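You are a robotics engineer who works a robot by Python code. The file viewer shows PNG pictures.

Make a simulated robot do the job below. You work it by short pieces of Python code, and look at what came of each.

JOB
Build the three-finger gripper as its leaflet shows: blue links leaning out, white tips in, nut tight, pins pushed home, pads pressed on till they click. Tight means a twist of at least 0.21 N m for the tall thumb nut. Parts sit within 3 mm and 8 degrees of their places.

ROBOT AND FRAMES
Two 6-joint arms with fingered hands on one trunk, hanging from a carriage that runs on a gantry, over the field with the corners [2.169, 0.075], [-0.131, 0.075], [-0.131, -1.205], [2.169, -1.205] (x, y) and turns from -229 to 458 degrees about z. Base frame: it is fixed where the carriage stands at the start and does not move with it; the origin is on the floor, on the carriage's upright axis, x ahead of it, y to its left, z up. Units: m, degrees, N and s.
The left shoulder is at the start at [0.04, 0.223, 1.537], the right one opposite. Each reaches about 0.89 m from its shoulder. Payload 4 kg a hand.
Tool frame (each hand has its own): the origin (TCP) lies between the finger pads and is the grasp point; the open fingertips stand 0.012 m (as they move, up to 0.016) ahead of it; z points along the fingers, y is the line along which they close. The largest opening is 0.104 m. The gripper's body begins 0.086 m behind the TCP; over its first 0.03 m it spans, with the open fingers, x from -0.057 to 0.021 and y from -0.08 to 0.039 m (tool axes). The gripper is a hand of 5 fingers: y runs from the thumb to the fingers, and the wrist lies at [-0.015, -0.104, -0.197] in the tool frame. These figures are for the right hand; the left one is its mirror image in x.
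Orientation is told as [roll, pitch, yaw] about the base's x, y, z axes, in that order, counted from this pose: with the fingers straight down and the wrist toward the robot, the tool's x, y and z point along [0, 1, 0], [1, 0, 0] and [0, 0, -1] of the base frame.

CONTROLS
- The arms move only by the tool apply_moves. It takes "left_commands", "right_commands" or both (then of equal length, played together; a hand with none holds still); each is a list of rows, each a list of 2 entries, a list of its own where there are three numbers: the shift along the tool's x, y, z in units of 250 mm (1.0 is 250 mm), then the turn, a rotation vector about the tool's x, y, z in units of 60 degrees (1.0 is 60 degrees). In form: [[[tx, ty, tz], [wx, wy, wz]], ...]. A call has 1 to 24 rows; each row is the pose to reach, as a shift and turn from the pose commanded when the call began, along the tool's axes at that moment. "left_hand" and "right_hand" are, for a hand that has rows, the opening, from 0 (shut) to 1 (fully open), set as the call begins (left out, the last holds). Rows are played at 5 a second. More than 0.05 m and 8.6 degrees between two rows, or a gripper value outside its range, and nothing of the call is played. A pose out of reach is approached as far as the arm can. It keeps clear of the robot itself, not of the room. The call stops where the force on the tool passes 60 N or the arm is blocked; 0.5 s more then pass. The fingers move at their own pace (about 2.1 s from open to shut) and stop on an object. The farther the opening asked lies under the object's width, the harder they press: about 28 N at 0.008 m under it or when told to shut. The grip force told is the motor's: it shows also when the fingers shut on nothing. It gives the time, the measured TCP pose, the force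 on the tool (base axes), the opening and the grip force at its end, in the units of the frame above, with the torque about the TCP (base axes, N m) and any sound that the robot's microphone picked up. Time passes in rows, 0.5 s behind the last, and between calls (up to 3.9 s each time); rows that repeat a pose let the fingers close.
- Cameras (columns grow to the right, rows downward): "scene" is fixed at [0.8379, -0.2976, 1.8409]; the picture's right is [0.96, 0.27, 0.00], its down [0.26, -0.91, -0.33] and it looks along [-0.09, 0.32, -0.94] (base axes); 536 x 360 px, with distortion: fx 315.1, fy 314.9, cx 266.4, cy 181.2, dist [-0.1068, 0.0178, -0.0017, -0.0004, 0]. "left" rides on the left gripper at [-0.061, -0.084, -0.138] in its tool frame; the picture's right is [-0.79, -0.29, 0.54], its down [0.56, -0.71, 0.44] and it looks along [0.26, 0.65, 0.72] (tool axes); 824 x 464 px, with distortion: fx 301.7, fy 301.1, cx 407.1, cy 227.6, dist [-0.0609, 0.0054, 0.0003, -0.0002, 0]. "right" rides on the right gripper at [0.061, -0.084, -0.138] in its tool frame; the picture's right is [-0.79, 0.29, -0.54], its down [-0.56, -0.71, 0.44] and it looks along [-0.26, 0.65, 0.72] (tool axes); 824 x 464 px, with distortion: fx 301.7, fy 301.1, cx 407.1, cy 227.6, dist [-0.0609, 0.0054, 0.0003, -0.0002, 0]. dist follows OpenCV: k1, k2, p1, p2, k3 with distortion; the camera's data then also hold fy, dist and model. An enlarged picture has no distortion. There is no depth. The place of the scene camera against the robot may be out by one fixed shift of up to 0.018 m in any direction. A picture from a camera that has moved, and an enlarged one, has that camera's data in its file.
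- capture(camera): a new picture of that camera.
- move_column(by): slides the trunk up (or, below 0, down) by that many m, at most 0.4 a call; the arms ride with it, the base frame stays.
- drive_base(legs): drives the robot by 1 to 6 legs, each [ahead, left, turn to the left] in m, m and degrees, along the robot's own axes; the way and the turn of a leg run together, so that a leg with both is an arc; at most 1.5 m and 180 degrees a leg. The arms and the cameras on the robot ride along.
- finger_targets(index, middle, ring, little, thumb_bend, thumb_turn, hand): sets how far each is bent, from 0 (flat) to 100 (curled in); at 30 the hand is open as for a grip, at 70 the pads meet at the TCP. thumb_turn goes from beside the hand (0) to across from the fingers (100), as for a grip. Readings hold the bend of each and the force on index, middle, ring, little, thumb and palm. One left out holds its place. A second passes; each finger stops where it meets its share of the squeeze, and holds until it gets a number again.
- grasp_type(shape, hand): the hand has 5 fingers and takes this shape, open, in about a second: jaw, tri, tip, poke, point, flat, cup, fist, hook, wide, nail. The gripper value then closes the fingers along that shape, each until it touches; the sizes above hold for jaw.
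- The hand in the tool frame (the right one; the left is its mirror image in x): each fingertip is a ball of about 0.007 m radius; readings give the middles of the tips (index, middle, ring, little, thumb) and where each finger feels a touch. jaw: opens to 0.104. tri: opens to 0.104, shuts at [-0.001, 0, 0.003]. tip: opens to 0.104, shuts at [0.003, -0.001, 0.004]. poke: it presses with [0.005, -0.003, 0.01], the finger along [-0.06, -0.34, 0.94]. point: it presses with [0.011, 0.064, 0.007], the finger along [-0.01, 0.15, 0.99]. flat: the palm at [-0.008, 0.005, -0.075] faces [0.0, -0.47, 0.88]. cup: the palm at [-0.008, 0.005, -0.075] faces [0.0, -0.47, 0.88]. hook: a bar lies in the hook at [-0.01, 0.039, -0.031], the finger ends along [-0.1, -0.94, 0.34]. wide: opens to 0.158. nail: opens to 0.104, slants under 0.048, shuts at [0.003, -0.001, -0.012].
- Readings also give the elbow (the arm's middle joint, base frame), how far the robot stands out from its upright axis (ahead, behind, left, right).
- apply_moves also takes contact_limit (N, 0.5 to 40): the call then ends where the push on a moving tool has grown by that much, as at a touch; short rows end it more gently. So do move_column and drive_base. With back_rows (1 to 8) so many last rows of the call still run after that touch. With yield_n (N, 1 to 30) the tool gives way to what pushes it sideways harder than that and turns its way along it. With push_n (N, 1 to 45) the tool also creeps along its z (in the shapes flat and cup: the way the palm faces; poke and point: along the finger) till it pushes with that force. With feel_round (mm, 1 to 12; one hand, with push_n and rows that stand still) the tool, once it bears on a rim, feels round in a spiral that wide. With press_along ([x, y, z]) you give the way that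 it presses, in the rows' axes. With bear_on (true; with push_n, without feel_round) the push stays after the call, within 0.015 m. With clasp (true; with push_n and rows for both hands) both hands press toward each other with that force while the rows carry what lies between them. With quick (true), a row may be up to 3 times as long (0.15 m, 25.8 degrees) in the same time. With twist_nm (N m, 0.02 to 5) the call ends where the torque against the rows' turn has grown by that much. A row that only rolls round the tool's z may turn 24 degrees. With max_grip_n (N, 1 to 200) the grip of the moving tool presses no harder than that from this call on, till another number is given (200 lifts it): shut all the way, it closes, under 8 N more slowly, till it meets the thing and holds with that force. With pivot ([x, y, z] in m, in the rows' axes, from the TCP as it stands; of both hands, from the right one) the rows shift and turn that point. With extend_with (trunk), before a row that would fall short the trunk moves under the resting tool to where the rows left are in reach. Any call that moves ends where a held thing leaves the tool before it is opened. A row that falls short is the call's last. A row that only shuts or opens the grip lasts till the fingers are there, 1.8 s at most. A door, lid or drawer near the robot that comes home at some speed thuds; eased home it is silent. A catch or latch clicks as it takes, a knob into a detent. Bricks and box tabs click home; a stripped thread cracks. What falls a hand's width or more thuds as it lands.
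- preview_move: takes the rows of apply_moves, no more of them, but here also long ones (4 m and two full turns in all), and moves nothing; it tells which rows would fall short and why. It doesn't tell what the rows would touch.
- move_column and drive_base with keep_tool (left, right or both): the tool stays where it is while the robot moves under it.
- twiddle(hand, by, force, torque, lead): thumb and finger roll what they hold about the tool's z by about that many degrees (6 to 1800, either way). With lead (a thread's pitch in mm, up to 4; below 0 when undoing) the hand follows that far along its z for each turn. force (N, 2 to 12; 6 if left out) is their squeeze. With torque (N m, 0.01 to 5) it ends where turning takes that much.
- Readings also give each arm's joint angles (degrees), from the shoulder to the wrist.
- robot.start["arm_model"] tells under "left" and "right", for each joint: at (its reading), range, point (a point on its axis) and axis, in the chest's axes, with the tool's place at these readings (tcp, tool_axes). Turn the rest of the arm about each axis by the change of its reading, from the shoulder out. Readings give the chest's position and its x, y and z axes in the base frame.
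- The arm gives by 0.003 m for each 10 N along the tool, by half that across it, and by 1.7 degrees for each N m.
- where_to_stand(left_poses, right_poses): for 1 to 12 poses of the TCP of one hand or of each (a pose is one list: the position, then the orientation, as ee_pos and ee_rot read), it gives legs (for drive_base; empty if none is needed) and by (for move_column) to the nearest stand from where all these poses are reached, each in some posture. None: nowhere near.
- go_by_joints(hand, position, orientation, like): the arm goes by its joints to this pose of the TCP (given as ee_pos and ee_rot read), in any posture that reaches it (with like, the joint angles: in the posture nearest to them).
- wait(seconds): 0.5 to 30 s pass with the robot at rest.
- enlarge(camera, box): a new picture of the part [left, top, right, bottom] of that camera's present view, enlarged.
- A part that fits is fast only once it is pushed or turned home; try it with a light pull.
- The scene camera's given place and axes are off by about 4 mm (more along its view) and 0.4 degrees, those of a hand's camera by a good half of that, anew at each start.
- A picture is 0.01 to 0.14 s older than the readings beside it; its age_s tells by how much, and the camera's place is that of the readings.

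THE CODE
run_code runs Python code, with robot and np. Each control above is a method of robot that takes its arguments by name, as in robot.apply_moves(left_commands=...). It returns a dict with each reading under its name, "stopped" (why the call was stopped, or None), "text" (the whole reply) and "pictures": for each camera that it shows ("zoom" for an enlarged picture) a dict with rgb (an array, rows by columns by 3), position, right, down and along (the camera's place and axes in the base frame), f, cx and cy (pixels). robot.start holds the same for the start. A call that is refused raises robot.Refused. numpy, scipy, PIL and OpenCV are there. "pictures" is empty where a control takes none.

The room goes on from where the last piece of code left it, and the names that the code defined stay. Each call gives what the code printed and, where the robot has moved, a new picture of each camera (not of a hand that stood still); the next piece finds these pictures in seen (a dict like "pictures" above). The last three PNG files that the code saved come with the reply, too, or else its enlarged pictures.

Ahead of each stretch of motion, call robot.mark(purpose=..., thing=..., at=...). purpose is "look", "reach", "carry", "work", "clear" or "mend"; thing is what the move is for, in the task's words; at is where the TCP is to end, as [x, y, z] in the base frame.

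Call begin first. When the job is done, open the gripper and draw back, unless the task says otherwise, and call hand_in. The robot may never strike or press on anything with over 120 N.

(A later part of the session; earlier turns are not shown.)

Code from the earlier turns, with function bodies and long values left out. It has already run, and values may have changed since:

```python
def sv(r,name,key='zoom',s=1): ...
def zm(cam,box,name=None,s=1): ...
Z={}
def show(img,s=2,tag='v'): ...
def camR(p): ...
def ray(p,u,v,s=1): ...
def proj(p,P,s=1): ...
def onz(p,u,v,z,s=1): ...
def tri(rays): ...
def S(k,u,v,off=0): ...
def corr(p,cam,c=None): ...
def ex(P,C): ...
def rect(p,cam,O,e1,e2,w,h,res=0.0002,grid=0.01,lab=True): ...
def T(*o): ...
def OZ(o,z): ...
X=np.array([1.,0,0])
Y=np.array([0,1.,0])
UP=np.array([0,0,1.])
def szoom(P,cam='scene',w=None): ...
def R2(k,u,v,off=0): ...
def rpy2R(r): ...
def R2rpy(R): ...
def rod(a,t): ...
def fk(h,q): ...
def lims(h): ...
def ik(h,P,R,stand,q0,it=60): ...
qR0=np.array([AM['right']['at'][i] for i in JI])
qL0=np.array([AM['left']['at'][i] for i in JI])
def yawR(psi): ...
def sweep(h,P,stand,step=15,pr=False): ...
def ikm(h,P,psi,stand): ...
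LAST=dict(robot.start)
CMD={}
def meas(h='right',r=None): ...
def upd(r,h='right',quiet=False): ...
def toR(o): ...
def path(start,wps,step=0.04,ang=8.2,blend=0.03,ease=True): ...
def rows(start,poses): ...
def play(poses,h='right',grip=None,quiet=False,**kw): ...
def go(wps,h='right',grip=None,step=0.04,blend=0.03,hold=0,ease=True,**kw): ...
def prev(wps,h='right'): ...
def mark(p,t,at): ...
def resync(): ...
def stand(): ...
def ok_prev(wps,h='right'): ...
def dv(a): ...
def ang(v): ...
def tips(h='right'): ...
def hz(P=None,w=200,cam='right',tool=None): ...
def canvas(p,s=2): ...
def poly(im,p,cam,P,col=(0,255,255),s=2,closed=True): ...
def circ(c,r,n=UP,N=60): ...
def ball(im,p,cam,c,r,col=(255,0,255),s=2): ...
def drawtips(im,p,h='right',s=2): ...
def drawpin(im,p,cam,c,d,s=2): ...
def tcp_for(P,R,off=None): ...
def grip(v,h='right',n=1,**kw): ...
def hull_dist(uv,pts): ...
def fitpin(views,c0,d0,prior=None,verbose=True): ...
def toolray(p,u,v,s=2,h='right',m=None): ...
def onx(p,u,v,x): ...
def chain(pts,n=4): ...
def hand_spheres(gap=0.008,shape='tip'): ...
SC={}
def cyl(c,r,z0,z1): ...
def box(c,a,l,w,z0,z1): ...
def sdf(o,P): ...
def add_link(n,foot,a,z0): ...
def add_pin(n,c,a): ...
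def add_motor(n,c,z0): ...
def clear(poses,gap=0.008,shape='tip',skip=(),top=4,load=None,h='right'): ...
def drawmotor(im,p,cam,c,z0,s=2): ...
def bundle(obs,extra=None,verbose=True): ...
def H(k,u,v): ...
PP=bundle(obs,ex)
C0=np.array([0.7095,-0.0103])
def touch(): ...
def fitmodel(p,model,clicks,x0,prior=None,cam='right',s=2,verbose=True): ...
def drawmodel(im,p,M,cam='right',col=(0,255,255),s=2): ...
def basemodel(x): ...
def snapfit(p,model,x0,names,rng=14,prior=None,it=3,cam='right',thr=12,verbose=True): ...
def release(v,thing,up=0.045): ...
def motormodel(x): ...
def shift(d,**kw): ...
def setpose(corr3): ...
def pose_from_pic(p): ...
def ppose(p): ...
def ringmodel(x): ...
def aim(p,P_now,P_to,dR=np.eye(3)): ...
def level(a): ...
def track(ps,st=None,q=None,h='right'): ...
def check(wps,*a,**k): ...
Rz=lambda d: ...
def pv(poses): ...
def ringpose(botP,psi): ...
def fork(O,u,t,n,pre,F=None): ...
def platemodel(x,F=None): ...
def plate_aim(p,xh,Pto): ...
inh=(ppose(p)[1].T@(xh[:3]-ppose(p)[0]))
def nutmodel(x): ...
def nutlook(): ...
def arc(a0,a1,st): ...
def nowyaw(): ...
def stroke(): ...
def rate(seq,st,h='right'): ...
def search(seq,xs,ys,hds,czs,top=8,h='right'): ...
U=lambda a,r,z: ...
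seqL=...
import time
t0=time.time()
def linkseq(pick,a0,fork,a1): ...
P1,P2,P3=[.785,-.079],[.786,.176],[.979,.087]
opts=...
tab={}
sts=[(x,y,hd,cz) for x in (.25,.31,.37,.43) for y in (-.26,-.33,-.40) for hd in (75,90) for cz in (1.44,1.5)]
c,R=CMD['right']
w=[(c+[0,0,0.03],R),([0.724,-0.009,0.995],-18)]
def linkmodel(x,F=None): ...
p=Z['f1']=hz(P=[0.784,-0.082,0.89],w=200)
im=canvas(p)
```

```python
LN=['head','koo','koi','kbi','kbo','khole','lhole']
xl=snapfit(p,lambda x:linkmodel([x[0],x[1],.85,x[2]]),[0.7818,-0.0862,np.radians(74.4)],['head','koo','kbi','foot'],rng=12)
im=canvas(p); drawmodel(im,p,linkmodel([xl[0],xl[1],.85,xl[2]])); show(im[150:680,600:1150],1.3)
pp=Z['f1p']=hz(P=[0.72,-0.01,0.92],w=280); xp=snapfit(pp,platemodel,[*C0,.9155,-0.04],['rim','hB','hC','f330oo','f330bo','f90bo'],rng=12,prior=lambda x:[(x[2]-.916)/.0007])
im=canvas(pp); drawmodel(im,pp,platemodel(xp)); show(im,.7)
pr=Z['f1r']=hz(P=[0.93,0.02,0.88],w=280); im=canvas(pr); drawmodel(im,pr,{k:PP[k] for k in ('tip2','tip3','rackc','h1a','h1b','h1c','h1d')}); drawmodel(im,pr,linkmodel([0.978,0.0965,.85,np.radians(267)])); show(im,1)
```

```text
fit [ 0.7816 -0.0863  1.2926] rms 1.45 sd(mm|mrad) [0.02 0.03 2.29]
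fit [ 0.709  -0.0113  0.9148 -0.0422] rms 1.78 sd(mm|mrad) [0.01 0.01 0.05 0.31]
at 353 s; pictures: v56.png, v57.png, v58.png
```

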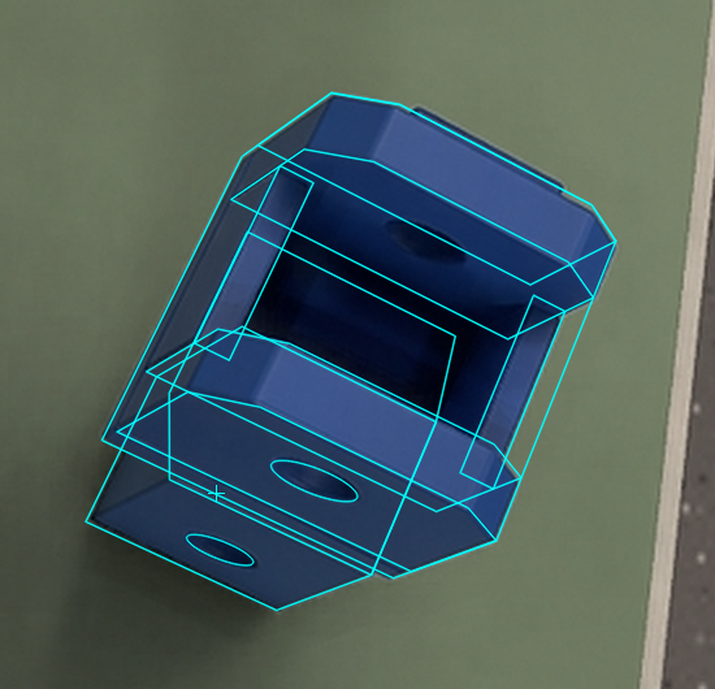

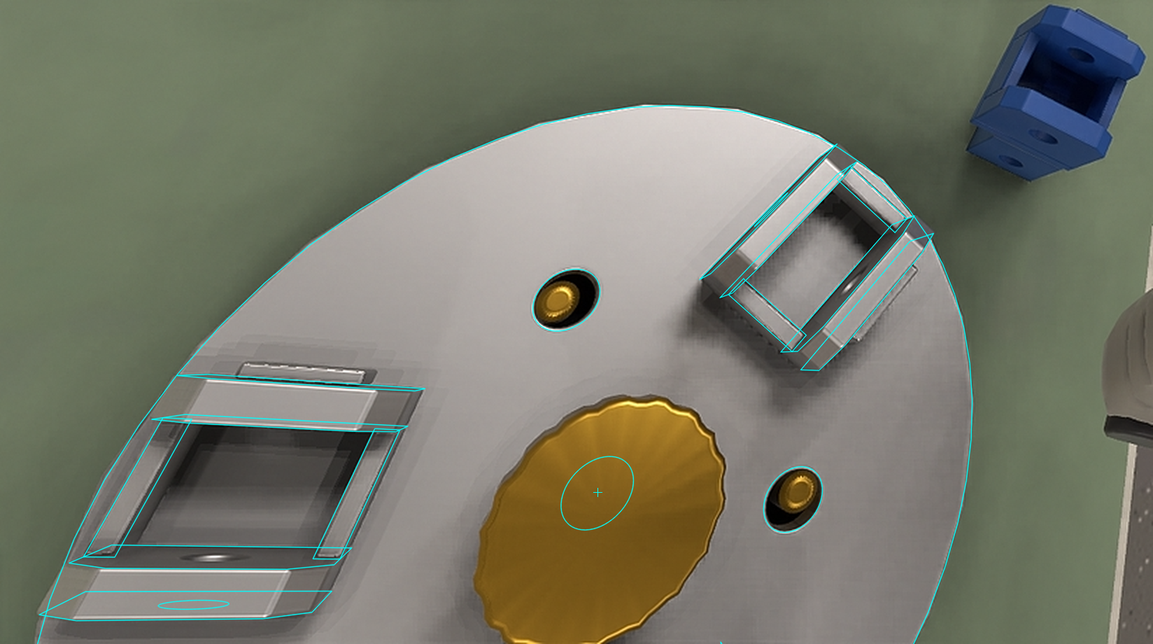

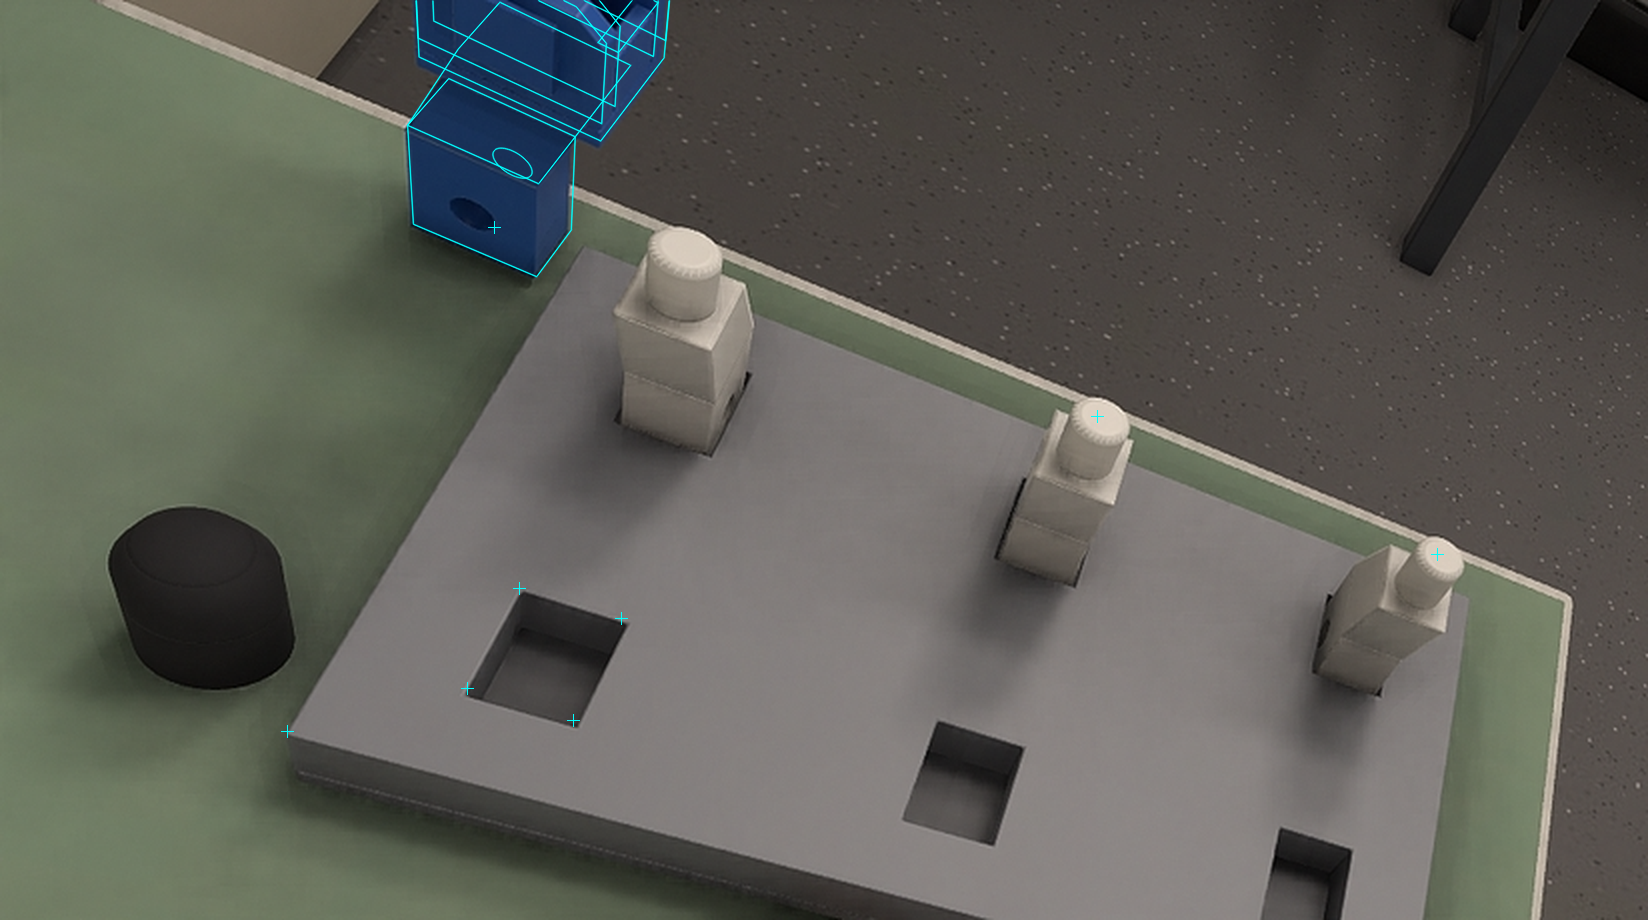

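```python
PL=np.array([0.7093,-0.0108,0.9157]); PA=-2.4
SC['plate']=[cyl(PL,.06,.908,.916)]+[box(PL+.042*dv(a+PA)+.001*dv(a+PA-90),a+PA,.0265,.0266,.916,.938) for a in (90,210,330)]
def sock(a): return PL+0.042*dv(a+PA)
TC=np.array([-0.0012,-0.0005,0.0035])
LLOAD=[[0,0,0.003,.017],[-.003,0,.025,.012],[-.008,0,.045,.012],[-.008,0,.053,.012]]
def link_grasp(p,xl,typ):
    a=np.degrees(xl[2]); hc_=np.r_[xl[:2],0.85+0.0615]+.008*dv(a)+.0006*dv(a-90)
    psi=a-90 if typ=='A' else a+90; psi=nowyaw()+((psi-nowyaw()+180)%360-180)
    m=ppose(p); dR=yawR(psi)@m[1].T
    return aim(p,m[0]+m[1]@TC,hc_,dR)
P,R=link_grasp(Z['f1'],xl,'A')
w=[(P+[0,0,.035],R),(P,R)]; check(w,gap=.04,shape='tri',skip=('table',))
go(w[:1],grip=0.38,step=0.02,hold=1); go(w[1:],step=0.015)
p=hz(w=240,tool=[0,0,0.025]); xl2=snapfit(p,lambda x:linkmodel([x[0],x[1],.85,x[2]]),xl,['head','koo','kbi','foot'],rng=12)
im=canvas(p); drawmodel(im,p,linkmodel([xl2[0],xl2[1],.85,xl2[2]])); show(im,.7)
P2,R2=link_grasp(p,xl2,'A'); print((P2-CMD['right'][0])*1000,R2rpy(R2),nowyaw())
```

```text
ik ok min|j5| 89 maxstep 7 end [-19  15  95 -20 -89 112]
4 rows; link1:4(f0@3), plate:4(thumb@4), ring:17(thumb@4), mC:36(thumb@4) ; every row is in reach
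t=357.5 pos [0.785, -0.078, 0.9484] rot [-0.1, 0.1, -15.8] F [0.1, -0.7, -0.2] M [0.02, 0.03, 0.02] gap 0.0379 grip 0.1 ff [0.0, 0.0, 0.1, 0.0, 0.1, 0.1] | stop: None | right joints allow a turn about the tool's z of: [30.0, -120.0]
t=358.8 pos [0.7842, -0.0766, 0.9153] rot [-0.1, 0.1, -15.8] F [0.7, 0.0, 0.1] M [0.02, 0.0, -0.01] gap 0.0403 grip 0.0 ff [0.0, 0.1, 0.0, 0.0, 0.0, 0.0] | stop: None | right joints allow a turn about the tool's z of: [60.0, -120.0]
fit [ 0.7814 -0.0859  1.2649] rms 1.05 sd(mm|mrad) [0.03 0.02 2.12]
[0.5383 0.1354 0.5722] [  0.17    -0.1346 -17.8021] -16.061433987156196
at 359 s; pictures: scene, right, v59.png
```

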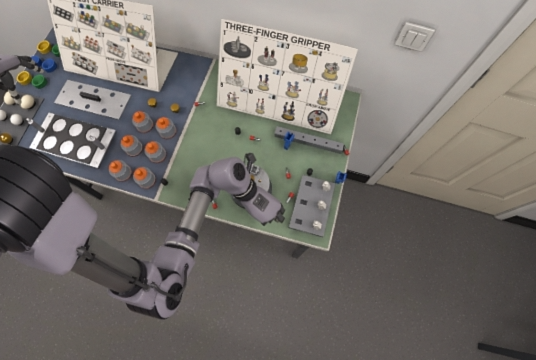

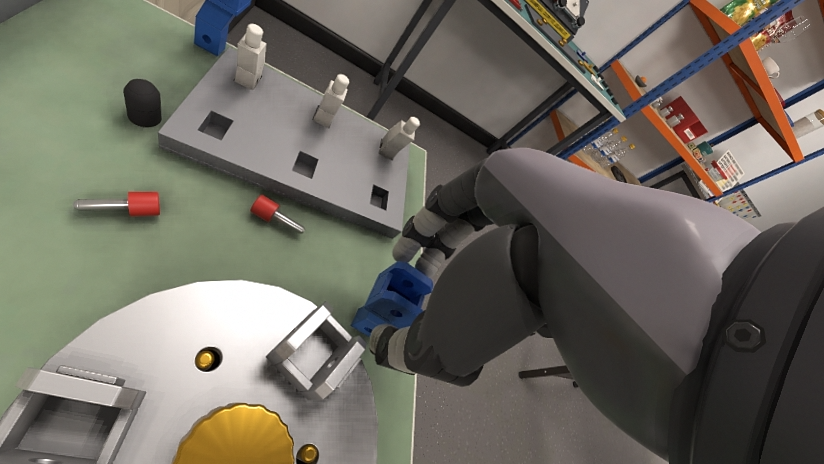

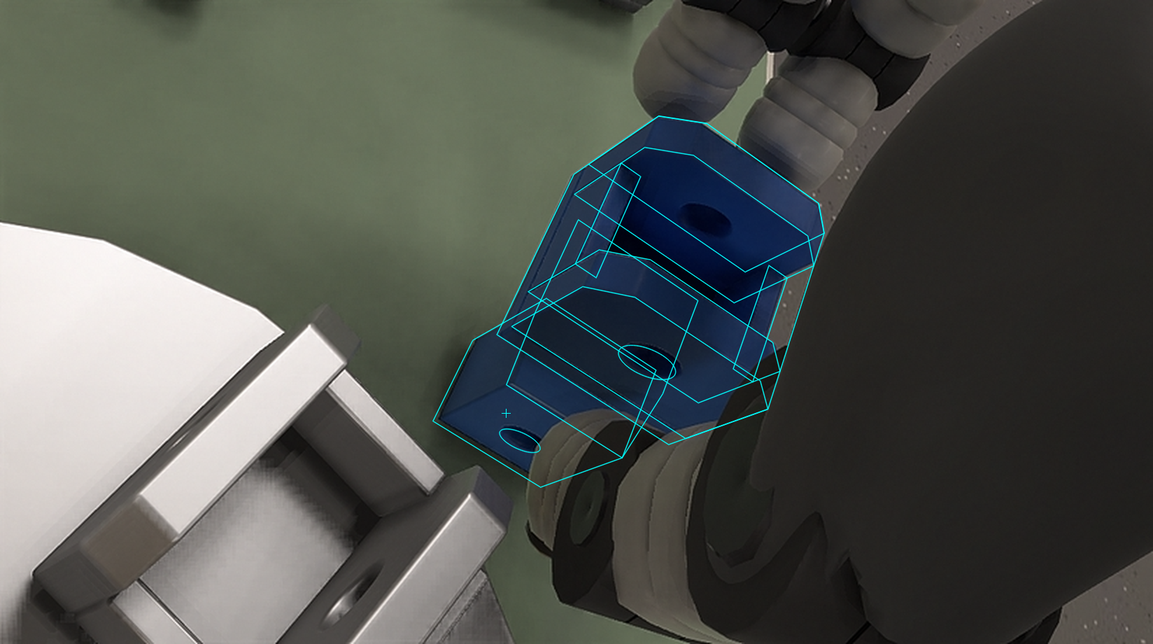

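```python
def link_carry(fork_,psi,via,zb=0.944):
    """carry the held link till its foot is at zb over the socket, then measure"""
    global inh
    m=ppose(Z['cur']); fb=np.array(xl2[:2].tolist()+[.85]); inh=m[1].T@(fb-m[0])
    t=np.r_[sock(fork_)[:2],zb]-yawR(psi)@inh
    w=via+[(t+[0,0,0.016],psi),(t,psi)]
    check(w,gap=.022,shape='tri',load=[[*(inh*f),r_] for f,r_ in ((0,.017),(.5,.012),(.83,.012))],skip=('table',),blend=0.025)
    mark('carry','blue link',t-[0,0,zb-.916])
    grip(0.0,n=2,max_grip_n=12); print(touch())
    go(w,step=0.03,blend=0.025,hold=1)
    return link_look(fork_)
def link_look(fork_,rng=16,pl=('rim','hA','hB','hC')):
    p=hz(w=260,tool=[0,-0.005,0.04]); m=ppose(p); b0=m[0]+m[1]@inh
    xl=snapfit(p,linkmodel,[*b0,np.radians(fork_+PA),0,0],['head','koo','kbi','foot'],rng=rng,it=4,prior=lambda x:[(x[2]-b0[2])/.0004,x[4]/.04,x[5]/.04])
    xp=snapfit(p,lambda x:platemodel([*x,np.radians(PA)]),PL,list(pl),rng=12,prior=lambda x:(np.array(x)-PL)/.0008)
    im=canvas(p); drawmodel(im,p,platemodel([*xp,np.radians(PA)]),col=(255,0,255)); drawmodel(im,p,{k:v for k,v in linkmodel(xl).items() if k in('head','koo','kbi','foot','lhole','khole')}); show(im,1)
    print('foot-socket mm',(xl[:3]-(xp+0.042*dv(fork_+PA)))*1000,'turn',np.degrees(xl[3])-(fork_+PA),'tilt',np.degrees(xl[4:]))
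    return p,xl,xp
Z['cur']=p; c,R=CMD['right']; del SC['link1']
p,xl,xp=link_carry(90,90+PA-90+1,[(c+[0,0,.105],R),([0.765,0.02,1.03],-8)])
```

```text
ik ok min|j5| 93 maxstep 8 end [ -3   4 101 -34 -97  87]
8 rows; plate:5(load@8), nutf:17(load@7), ring:23(thumb@0), base:23(load@0) ; every row is in reach
t=360.3 pos [0.7845, -0.0762, 0.9153] rot [-0.1, 0.1, -15.8] F [0.7, 0.8, 1.3] M [0.01, 0.02, -0.06] gap 0.0252 grip 10.1 ff [4.3, 3.3, 0.0, 0.0, 8.3, 0.0] | stop: None | right joints allow a turn about the tool's z of: [60.0, -120.0]
['right_touch: [[0.0076, 0.0131, 0.004], [-0.006, 0.013, 0.0036], -, -, [0.0006, -0.0135, 0.0039]]']
t=363.0 pos [0.7109, 0.0387, 1.0092] rot [0.0, 0.1, -1.4] F [0.1, 0.3, 0.0] M [0.04, -0.02, 0.0] gap 0.021 grip 8.4 ff [3.6, 3.1, 0.1, 0.1, 7.3, 0.0] | stop: None | right joints allow a turn about the tool's z of: [30.0, -210.0]
fit [0.7097 0.0293 0.9439 1.4711 0.0153 0.0138] rms 1.2 sd(mm|mrad) [0.17 0.14 0.21 2.57 2.16 1.8 ]
fit [ 0.7085 -0.0108  0.9141] rms 1.56 sd(mm|mrad) [0.03 0.04 0.08]
foot-socket mm [-0.6314 -1.9403 29.8497] turn -3.310237639671044 tilt [0.8748 0.7885]
at 363 s; pictures: scene, right, v60.png
```

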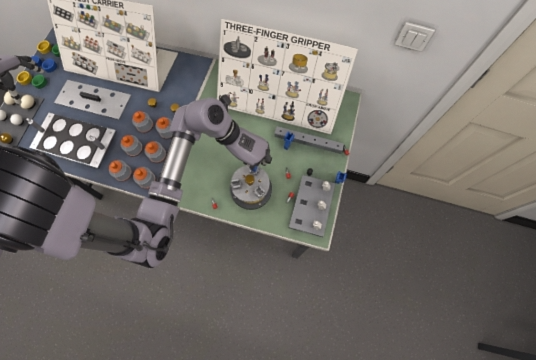

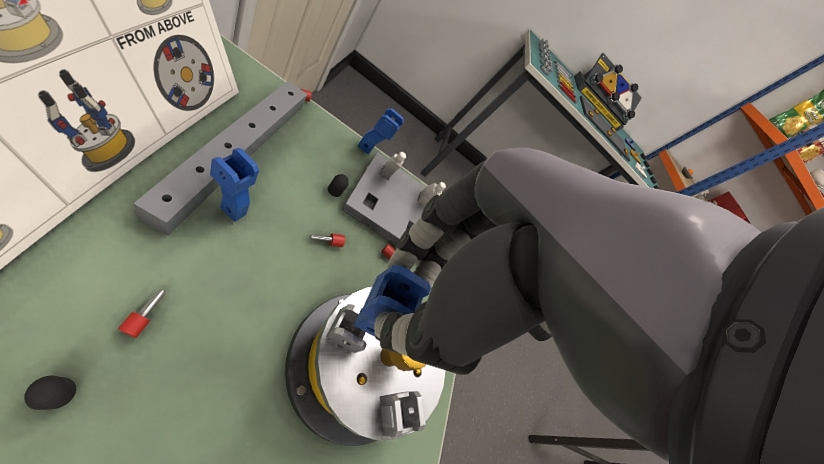

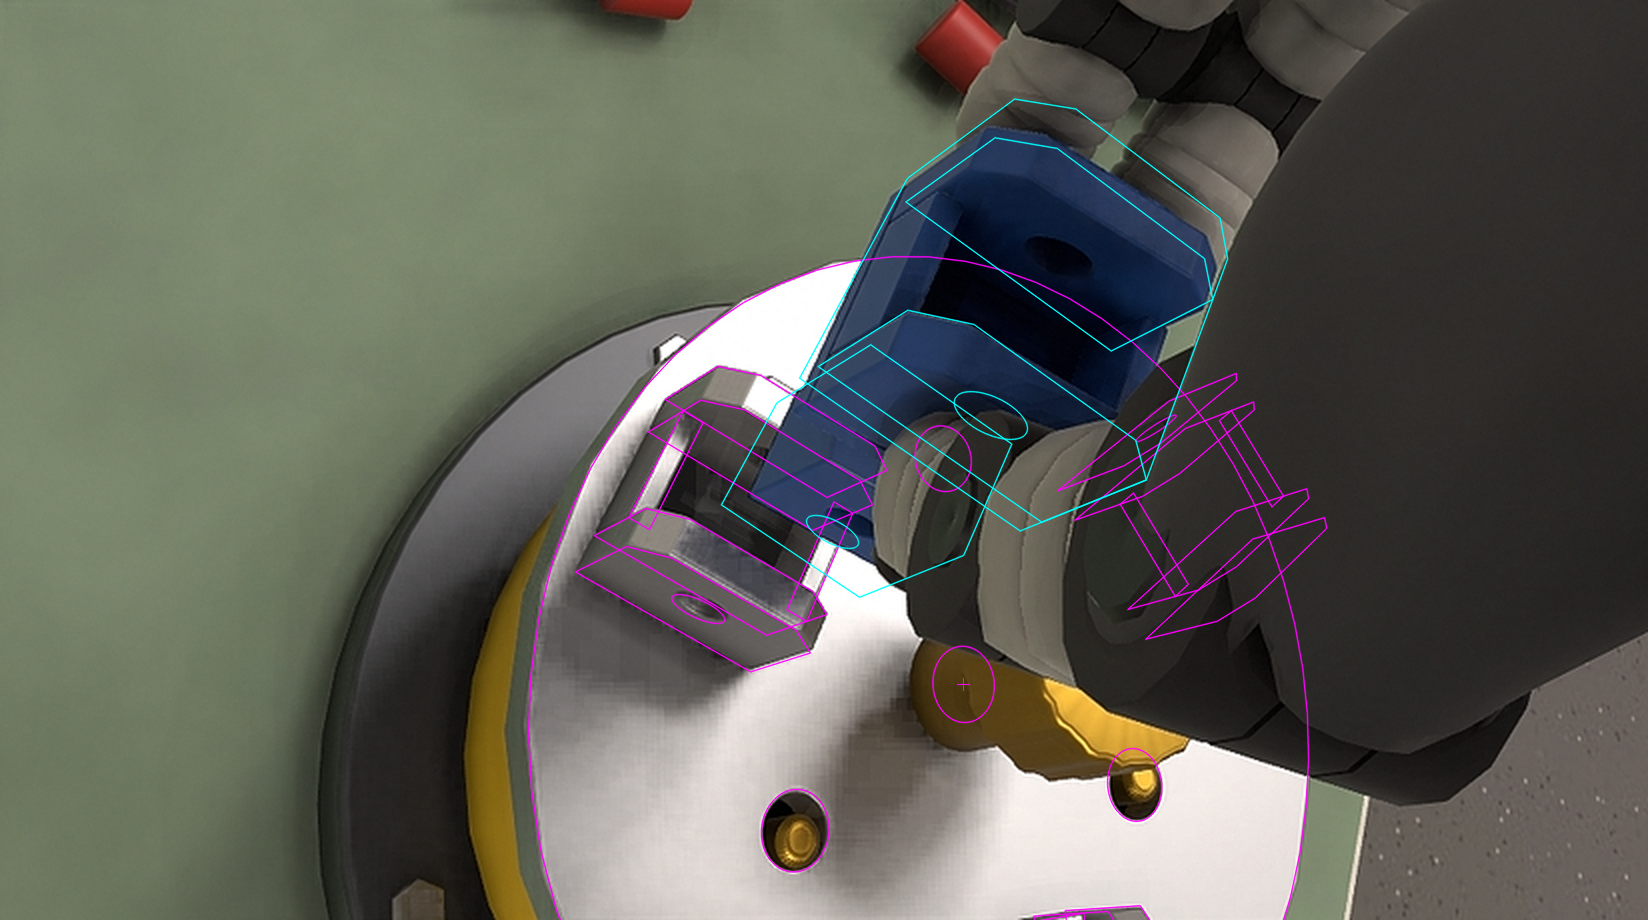

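```python
def bright(im,g=0.55): return (255*(np.asarray(im)/255.)**g).astype(np.uint8)
pz=Z['g1']=hz(w=150,tool=[-0.003,-0.005,0.02]); show(bright(pz['rgb'])); print(touch(),LAST['right_fingertips'])
ps_=szoom(sock(90)+[0,0,.05]); show(bright(ps_['rgb'],.7),2.5)
```

```text
['right_touch: [[0.0073, 0.0122, 0.0038], [-0.0061, 0.0117, 0.0044], -, -, [-0.0002, -0.0147, 0.0032]]'] [[0.0065, 0.0162, 0.0041], [-0.0101, 0.0155, 0.0033], [-0.0278, -0.0051, -0.0662], [-0.042, -0.0072, -0.0701], [0.0005, -0.0199, 0.0031]]
at 363 s; pictures: v61.png, v62.png
```

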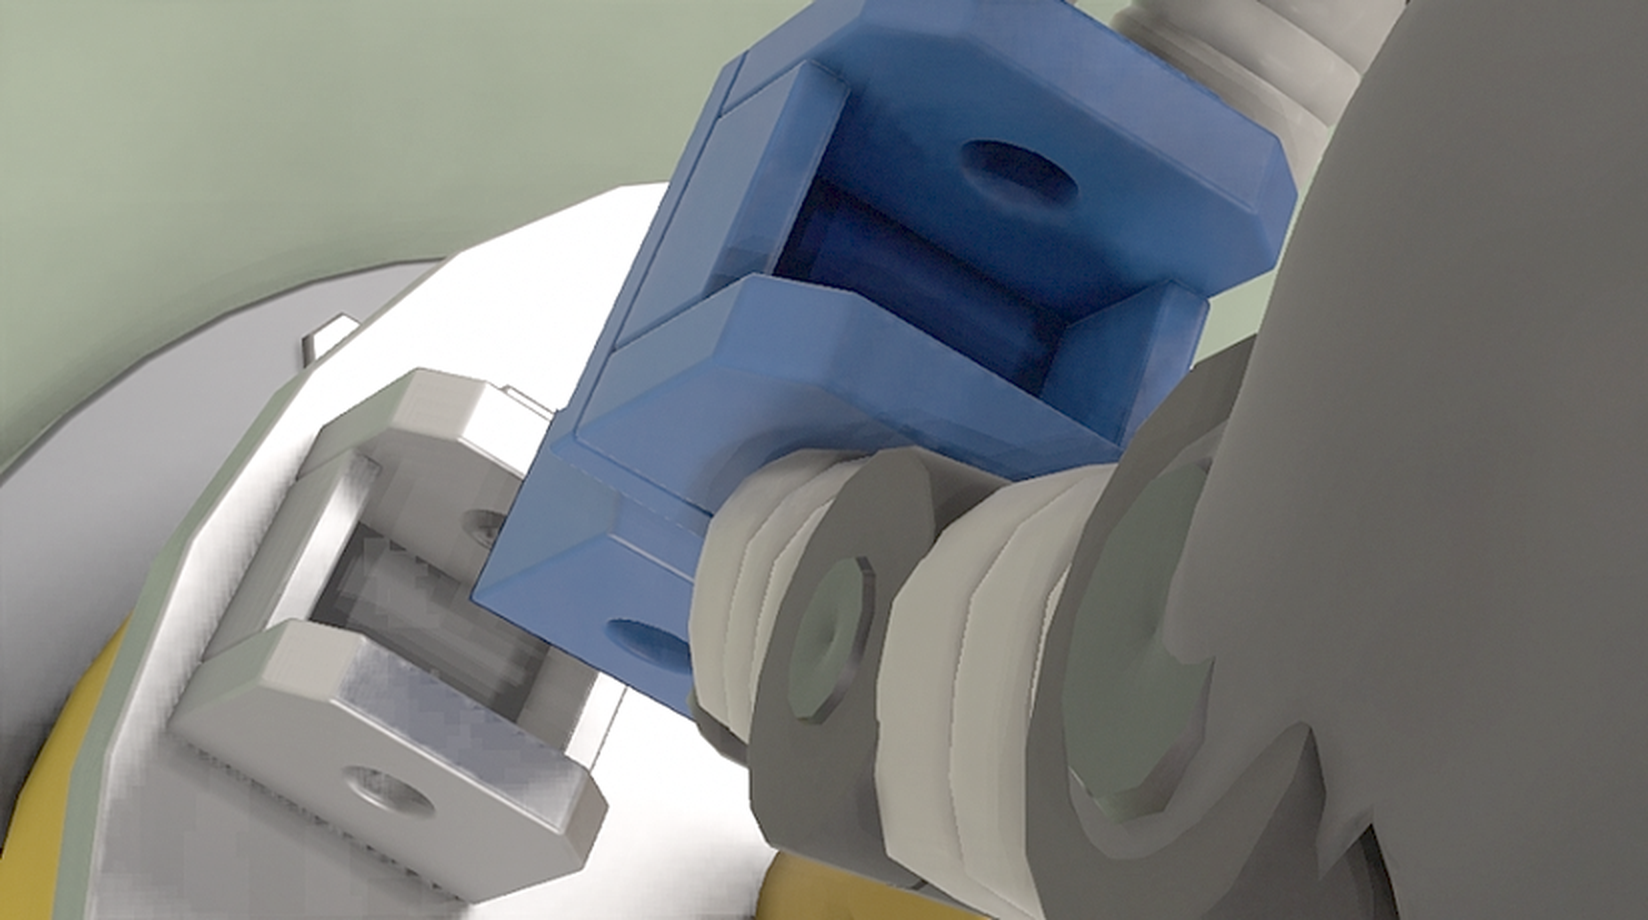

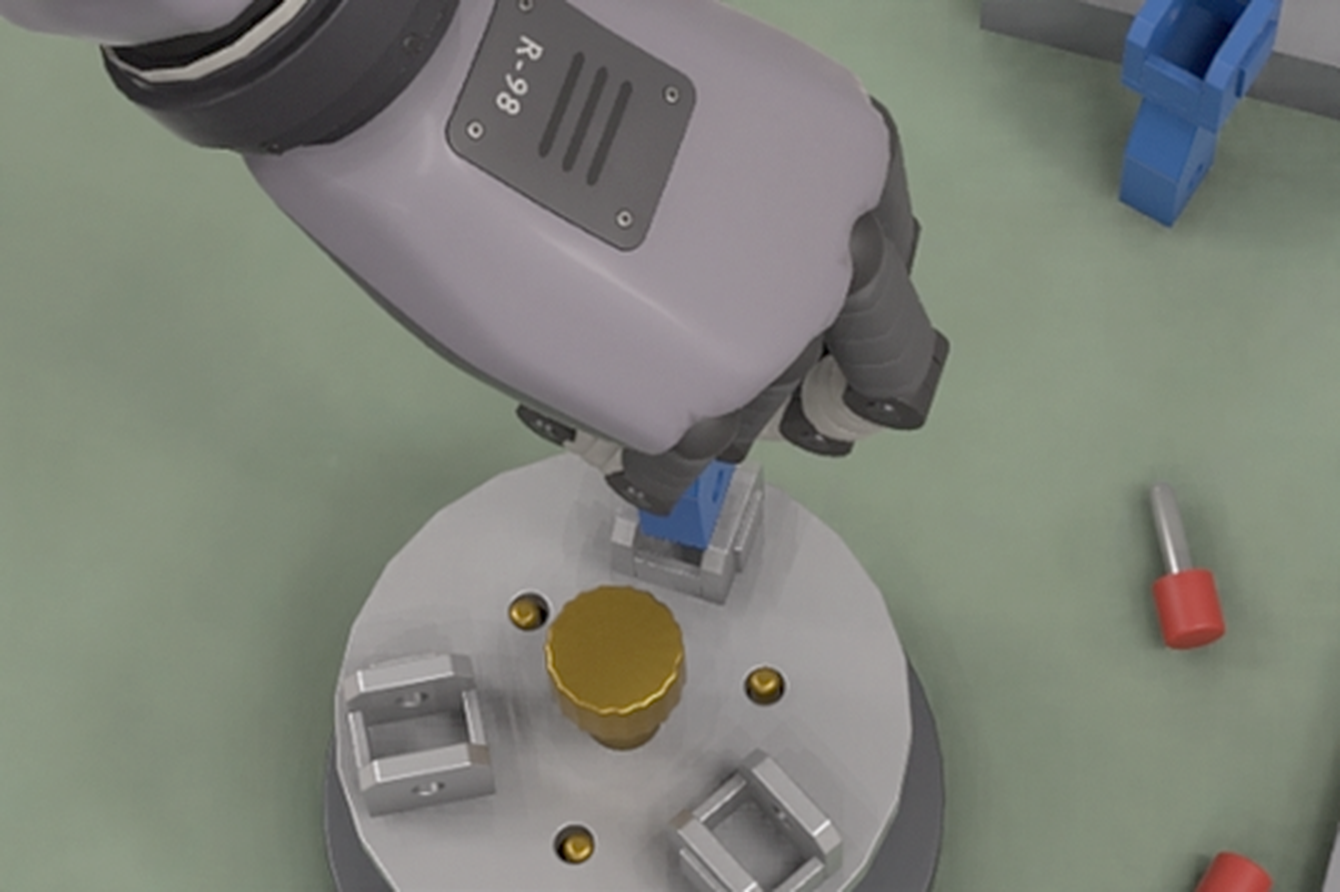

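```python
def shifted(p,d): q=dict(p); q['position']=np.array(p['position'])-np.array(d); return q
def frame(x):
    Rr=(level([x[4],x[5],1]).T if len(x)>4 else np.eye(3))@rod(UP,x[3]); return np.array(x[:3],float),np.c_[Rr@X,-(Rr@Y),Rr@UP]
def ptsfit(views,x0,prior=None):
    """views: (p,cam,[(abc mm,(u,v))...])"""
    def model(x):
        b,F=frame(x); return {abc:b+F@np.array(abc)/1000 for _,_,L in views for abc,_ in L}
    return fitmodel([(p_,c_,{abc:[uv] for abc,uv in L}) for p_,c_,L in views],model,None,x0,prior)
def plate_shift(p,cam='right',names=('rim','hA','hB','hC','f90oo','f210oo','f330oo'),rng=10,zs=.0008):
    x=snapfit(p,lambda x:platemodel([*x,np.radians(PA)]),PL,list(names),rng=rng,cam=cam,prior=lambda x:(np.array(x)-PL)/[.0008,.0008,zs]); return x-PL
dS=plate_shift(ps_,'scene',('rim','hA','hB','hC'),6,.00002); print('scene shift',dS*1000)
dH=xp-PL
Lh=[((10,-7,0),(471,599)),((10,-7,25),(608,536)),((21.2,-12.3,48),(551,448)),((21.2,-12.3,52),(576,436)),((21.2,-12.3,69.6),(718,362)),((21.2,-7.4,69.6),(753,272)),((16.8,-7.4,74),(858,291)),((16.8,-12.3,74),(830,388)),((-5.2,7.4,69.6),(1277,265)),((-0.8,7.4,74),(1255,212)),((-0.8,12.3,74),(1280,137)),((16.8,7.4,74),(966,28)),((21.2,12.3,48),(722,68)),((8,7.4,63),(1020,173)),((0,-7,11),(655,645))]
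Ls=[((-10,7,0),(704*.8,548*.8)),((-10,-7,0),(640*.8,533*.8))]
x1=ptsfit([(shifted(pz,dH),'right',Lh)],xl); x2=ptsfit([(shifted(pz,dH),'right',Lh),(shifted(ps_,dS),'scene',Ls)],xl)
for x in (x1,x2): print((x[:3]-sock(90))*1000,np.degrees(x[3:]))
im=bright(canvas(pz)); drawmodel(im,shifted(pz,dH),linkmodel(x2)); drawmodel(im,shifted(pz,dH),platemodel([*PL,np.radians(PA)]),col=(255,0,255)); show(im,1)
im=bright(canvas(ps_),.7); drawmodel(im,shifted(ps_,dS),{'f':linkmodel(x2)['foot']},'scene'); drawmodel(im,shifted(ps_,dS),platemodel([*PL,np.radians(PA)]),'scene',col=(255,0,255)); show(im[330:560,420:700],3)
```

```text
fit [ 0.7095 -0.0109  0.9157] rms 2.3 sd(mm|mrad) [0.02 0.03 0.02]
scene shift [ 0.2249 -0.1059  0.0006]
fit [ 0.7135  0.0272  0.9463  1.5549 -0.0679  0.0524] rms 1.62 sd(mm|mrad) [0.2  0.21 0.47 4.14 2.16 2.29]
fit [ 0.7131  0.0275  0.9471  1.5547 -0.0683  0.0535] rms 1.64 sd(mm|mrad) [0.09 0.11 0.22 3.7  2.16 2.29]
[ 2.4173 -3.9803 30.6125] [89.0917 -3.8909  3.0038]
[ 2.0253 -3.7066 31.4206] [89.0781 -3.914   3.0632]
at 363 s; pictures: v63.png, v64.png
```

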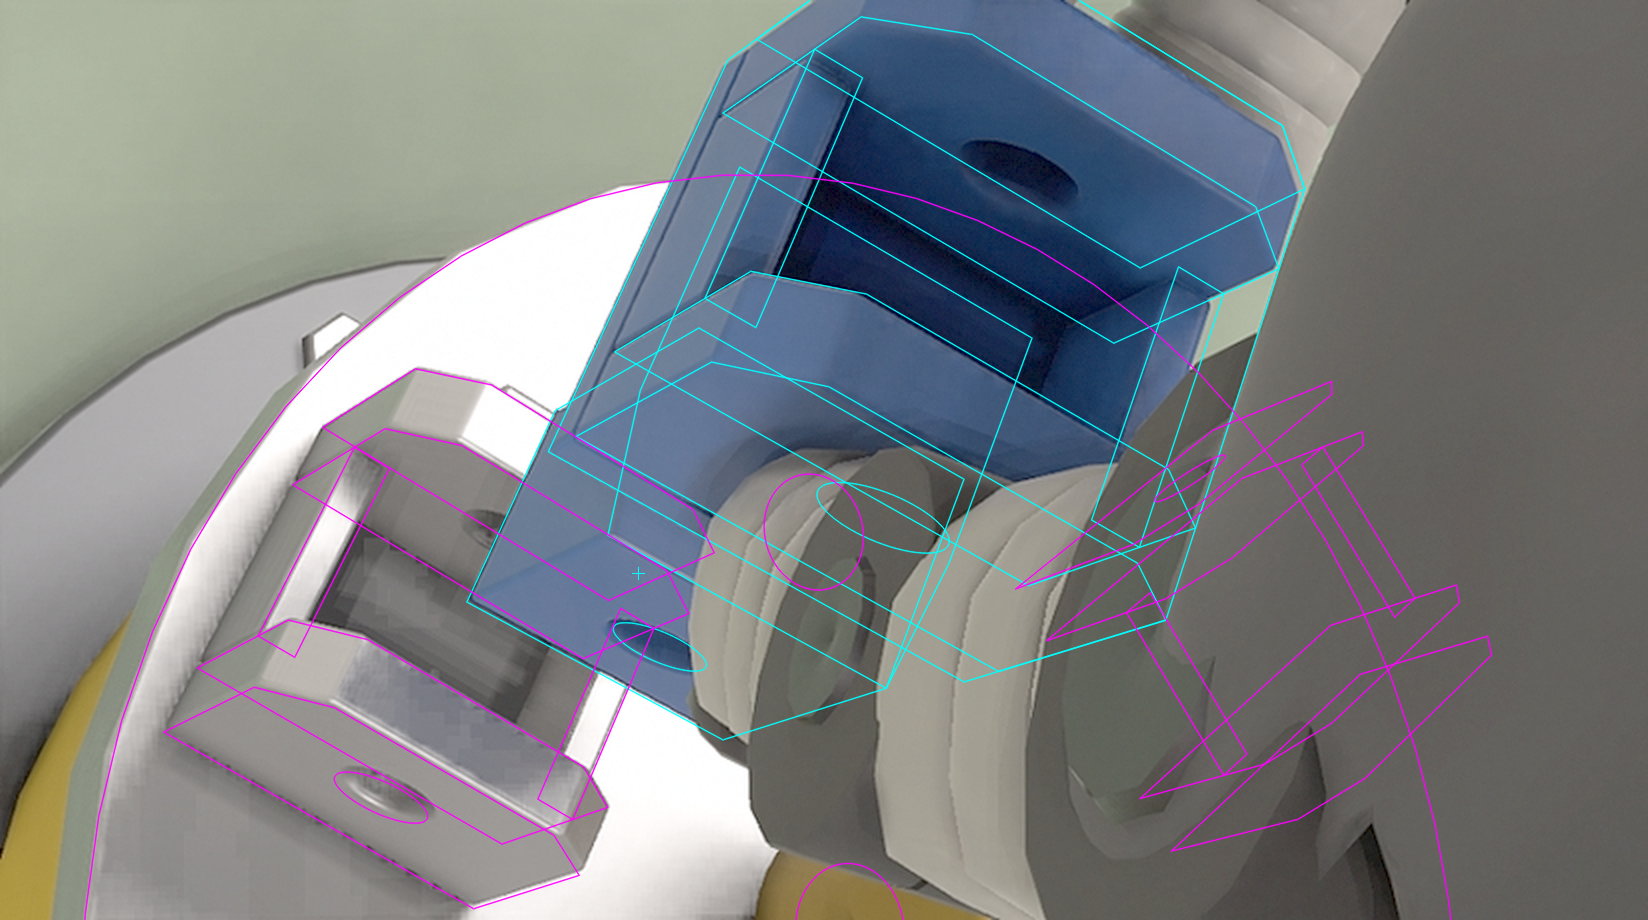

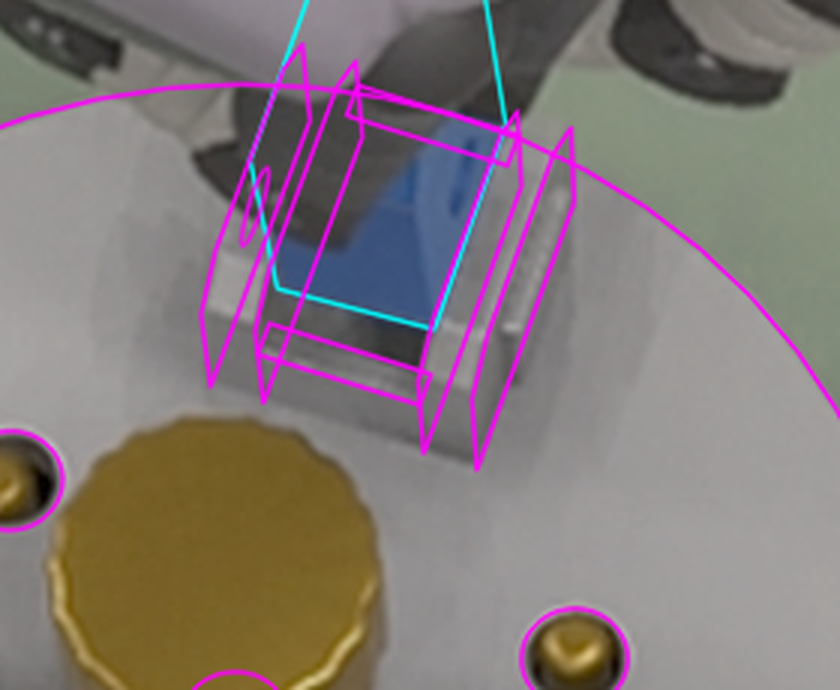

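```python
def link_aim(p,x,fork_,zb):
    dR=Rz(fork_+PA-np.degrees(x[3]))@level([x[4],x[5],1]); return aim(p,x[:3],np.r_[sock(fork_)[:2],zb],dR)
def carry_pose(x,p_from,p_to):
    a=ppose(p_from); b=ppose(p_to); o,F=frame(x); o2=b[0]+b[1]@(a[1].T@(o-a[0])); F2=b[1]@a[1].T@F
    n=F2[:,2]; u=level(n)@F2[:,0]; return np.array([*o2,np.arctan2(u[1],u[0]),n[0]/n[2],n[1]/n[2]])
def relook(xprev,pprev,fork_,model=linkmodel,names=('foot','head','koo','kbi'),tool=(-0.003,-0.005,0.025),rng=8):
    pw=hz(w=300,tool=[0,-0.01,0.05]); dH=plate_shift(pw)
    pz=shifted(hz(w=150,tool=list(tool)),dH); x0=carry_pose(xprev,pprev,pz)
    pb=dict(pz); pb['rgb']=bright(pz['rgb'])
    x=snapfit(pb,model,x0,list(names),rng=rng,it=2,thr=6,prior=lambda x:[(x[2]-x0[2])/.0002])
    im=canvas(pb); drawmodel(im,pz,{k:v for k,v in model(x).items() if k in names or 'hole' in k}); drawmodel(im,pz,platemodel([*PL,np.radians(PA)]),col=(255,0,255)); show(im,1)
    print('pred',(x0[:3]-sock(fork_))*1000,np.degrees(x0[3:]),'\nfit ',(x[:3]-sock(fork_))*1000,np.degrees(x[3:]))
    return pz,x
pz0=shifted(pz,dH)
P,R=link_aim(pz0,x2,90,0.9405)
go([(P,R)],step=0.004,hold=1)
pz1,x3=relook(x2,pz0,90)
ps_=szoom(sock(90)+[0,0,.05]); im=bright(canvas(ps_),.7); drawmodel(im,shifted(ps_,dS),{'f':linkmodel(x3)['foot']},'scene'); show(im[330:560,420:700],3)
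```

```text
t=364.0 pos [0.713, 0.0399, 1.0032] rot [2.8, 4.3, -2.8] F [0.2, -0.3, 0.2] M [-0.02, -0.04, 0.02] gap 0.021 grip 8.2 ff [3.6, 3.1, 0.0, 0.0, 7.3, 0.0] | stop: None | right joints allow a turn about the tool's z of: [30.0, -220.0]
fit [ 0.7103 -0.0114  0.9159] rms 1.78 sd(mm|mrad) [0.02 0.04 0.09]
fit [ 0.7102  0.0316  0.9392  1.5211 -0.0085  0.0114] rms 0.85 sd(mm|mrad) [0.05 0.05 0.13 1.64 0.76 0.77]
pred [-1.1364  0.7401 23.7175] [87.5723 -0.068   0.2548] 
fit  [-0.8727  0.4188 23.5078] [87.1552 -0.4891  0.6505]
at 364 s; pictures: scene, right, v65.png, v66.png
```

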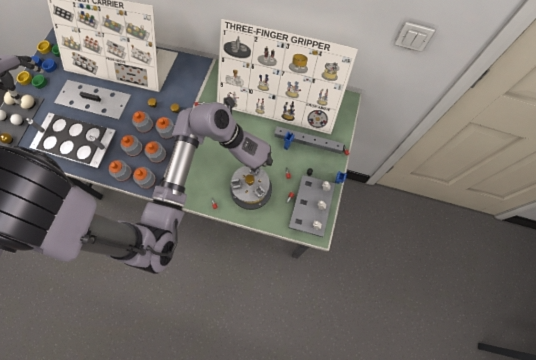

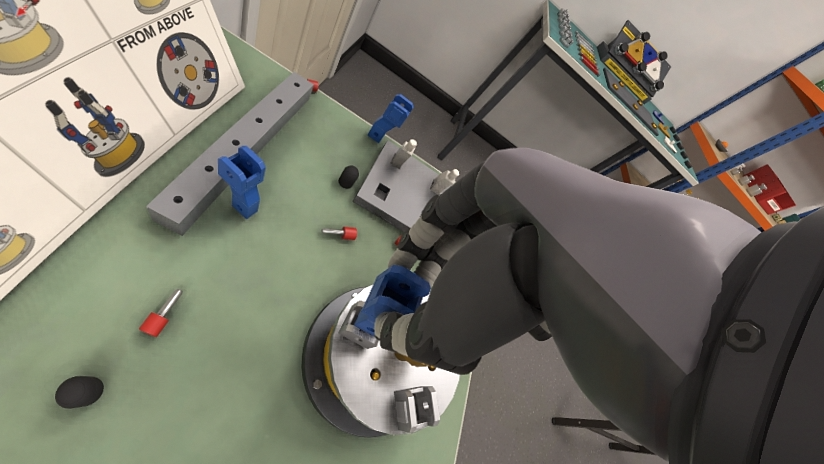

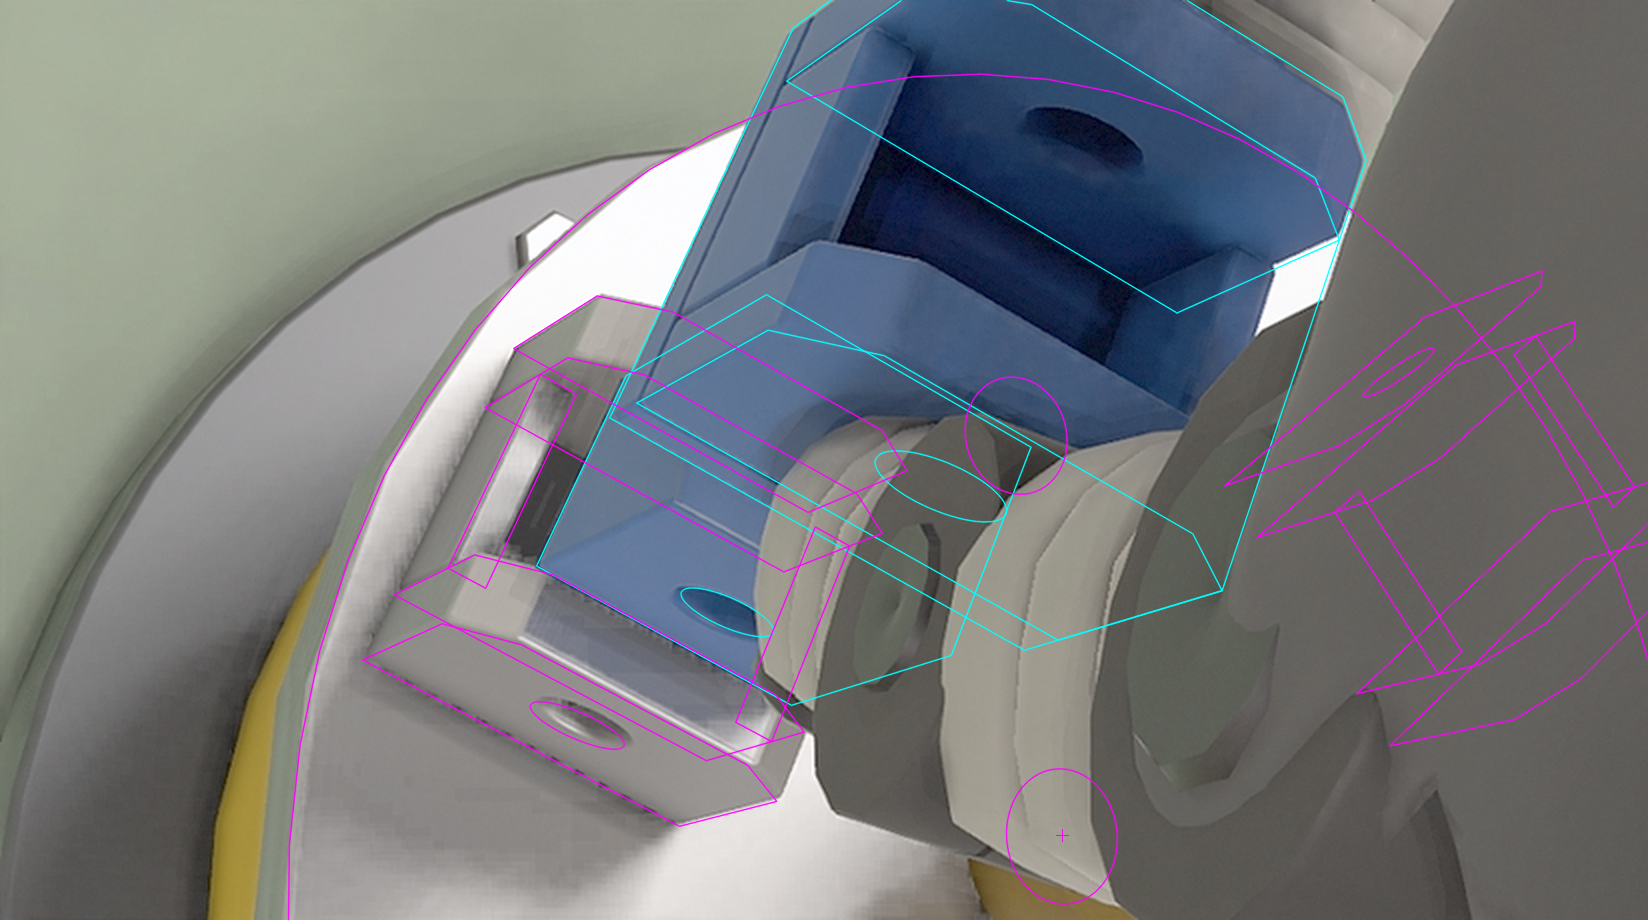

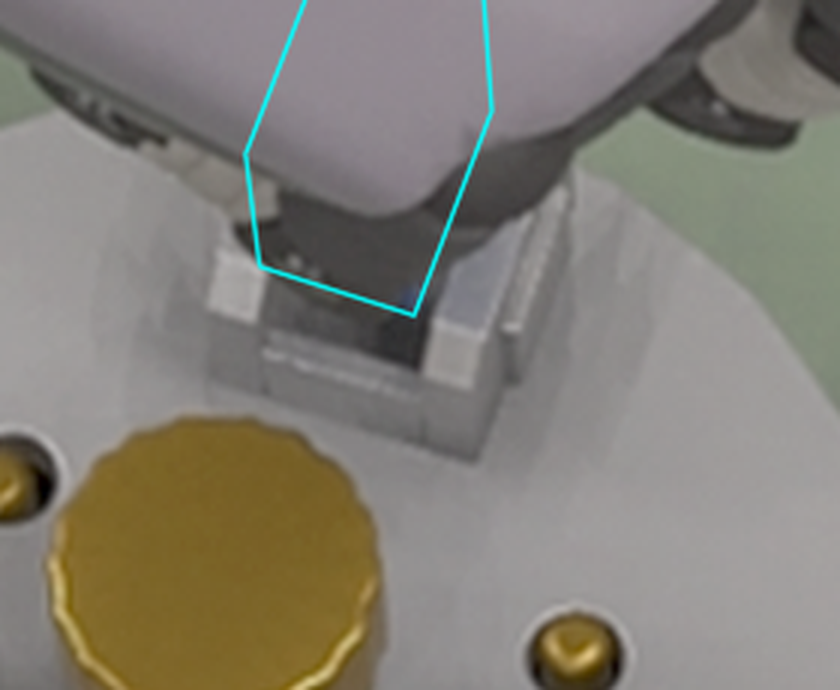

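```python
def lower(P,R,depth,lim=2.5,step=0.002,first=None):
    ps=[(P,R)]+path((P,R),[(P-[0,0,depth],R)],step=step,ease=False); assert pv(ps).startswith('every')
    return play(ps,contact_limit=lim)
P,R=link_aim(pz1,x3,90,0.9393); z0=meas()[0][2]
lower(P,R,0.027); print('foot over floor',(x3[2]-PL[2]+meas()[0][2]-z0)*1000)
```

```text
t=366.3 pos [0.7147, 0.0381, 0.9933] rot [3.7, 4.5, -2.1] F [-0.5, 0.5, 0.6] M [-0.03, 0.04, -0.04] gap 0.0214 grip 10.4 ff [4.5, 3.1, 0.0, 0.0, 9.4, 0.0] | stop: stopped in row 9 (right hand): the force on the tool changed by as much as was asked; the commanded pose now lies on the row's line, as far along as the tool got | right joints allow a turn about the tool's z of: [30.0, -220.0] / stopped in row 9 (right hand): the force on the tool changed by as much as was asked; the commanded pose now lies on the row's line, as far along as the tool got
  ended 18.0 mm from aim
foot over floor 13.607781642013261
at 366 s; pictures: scene, right
```

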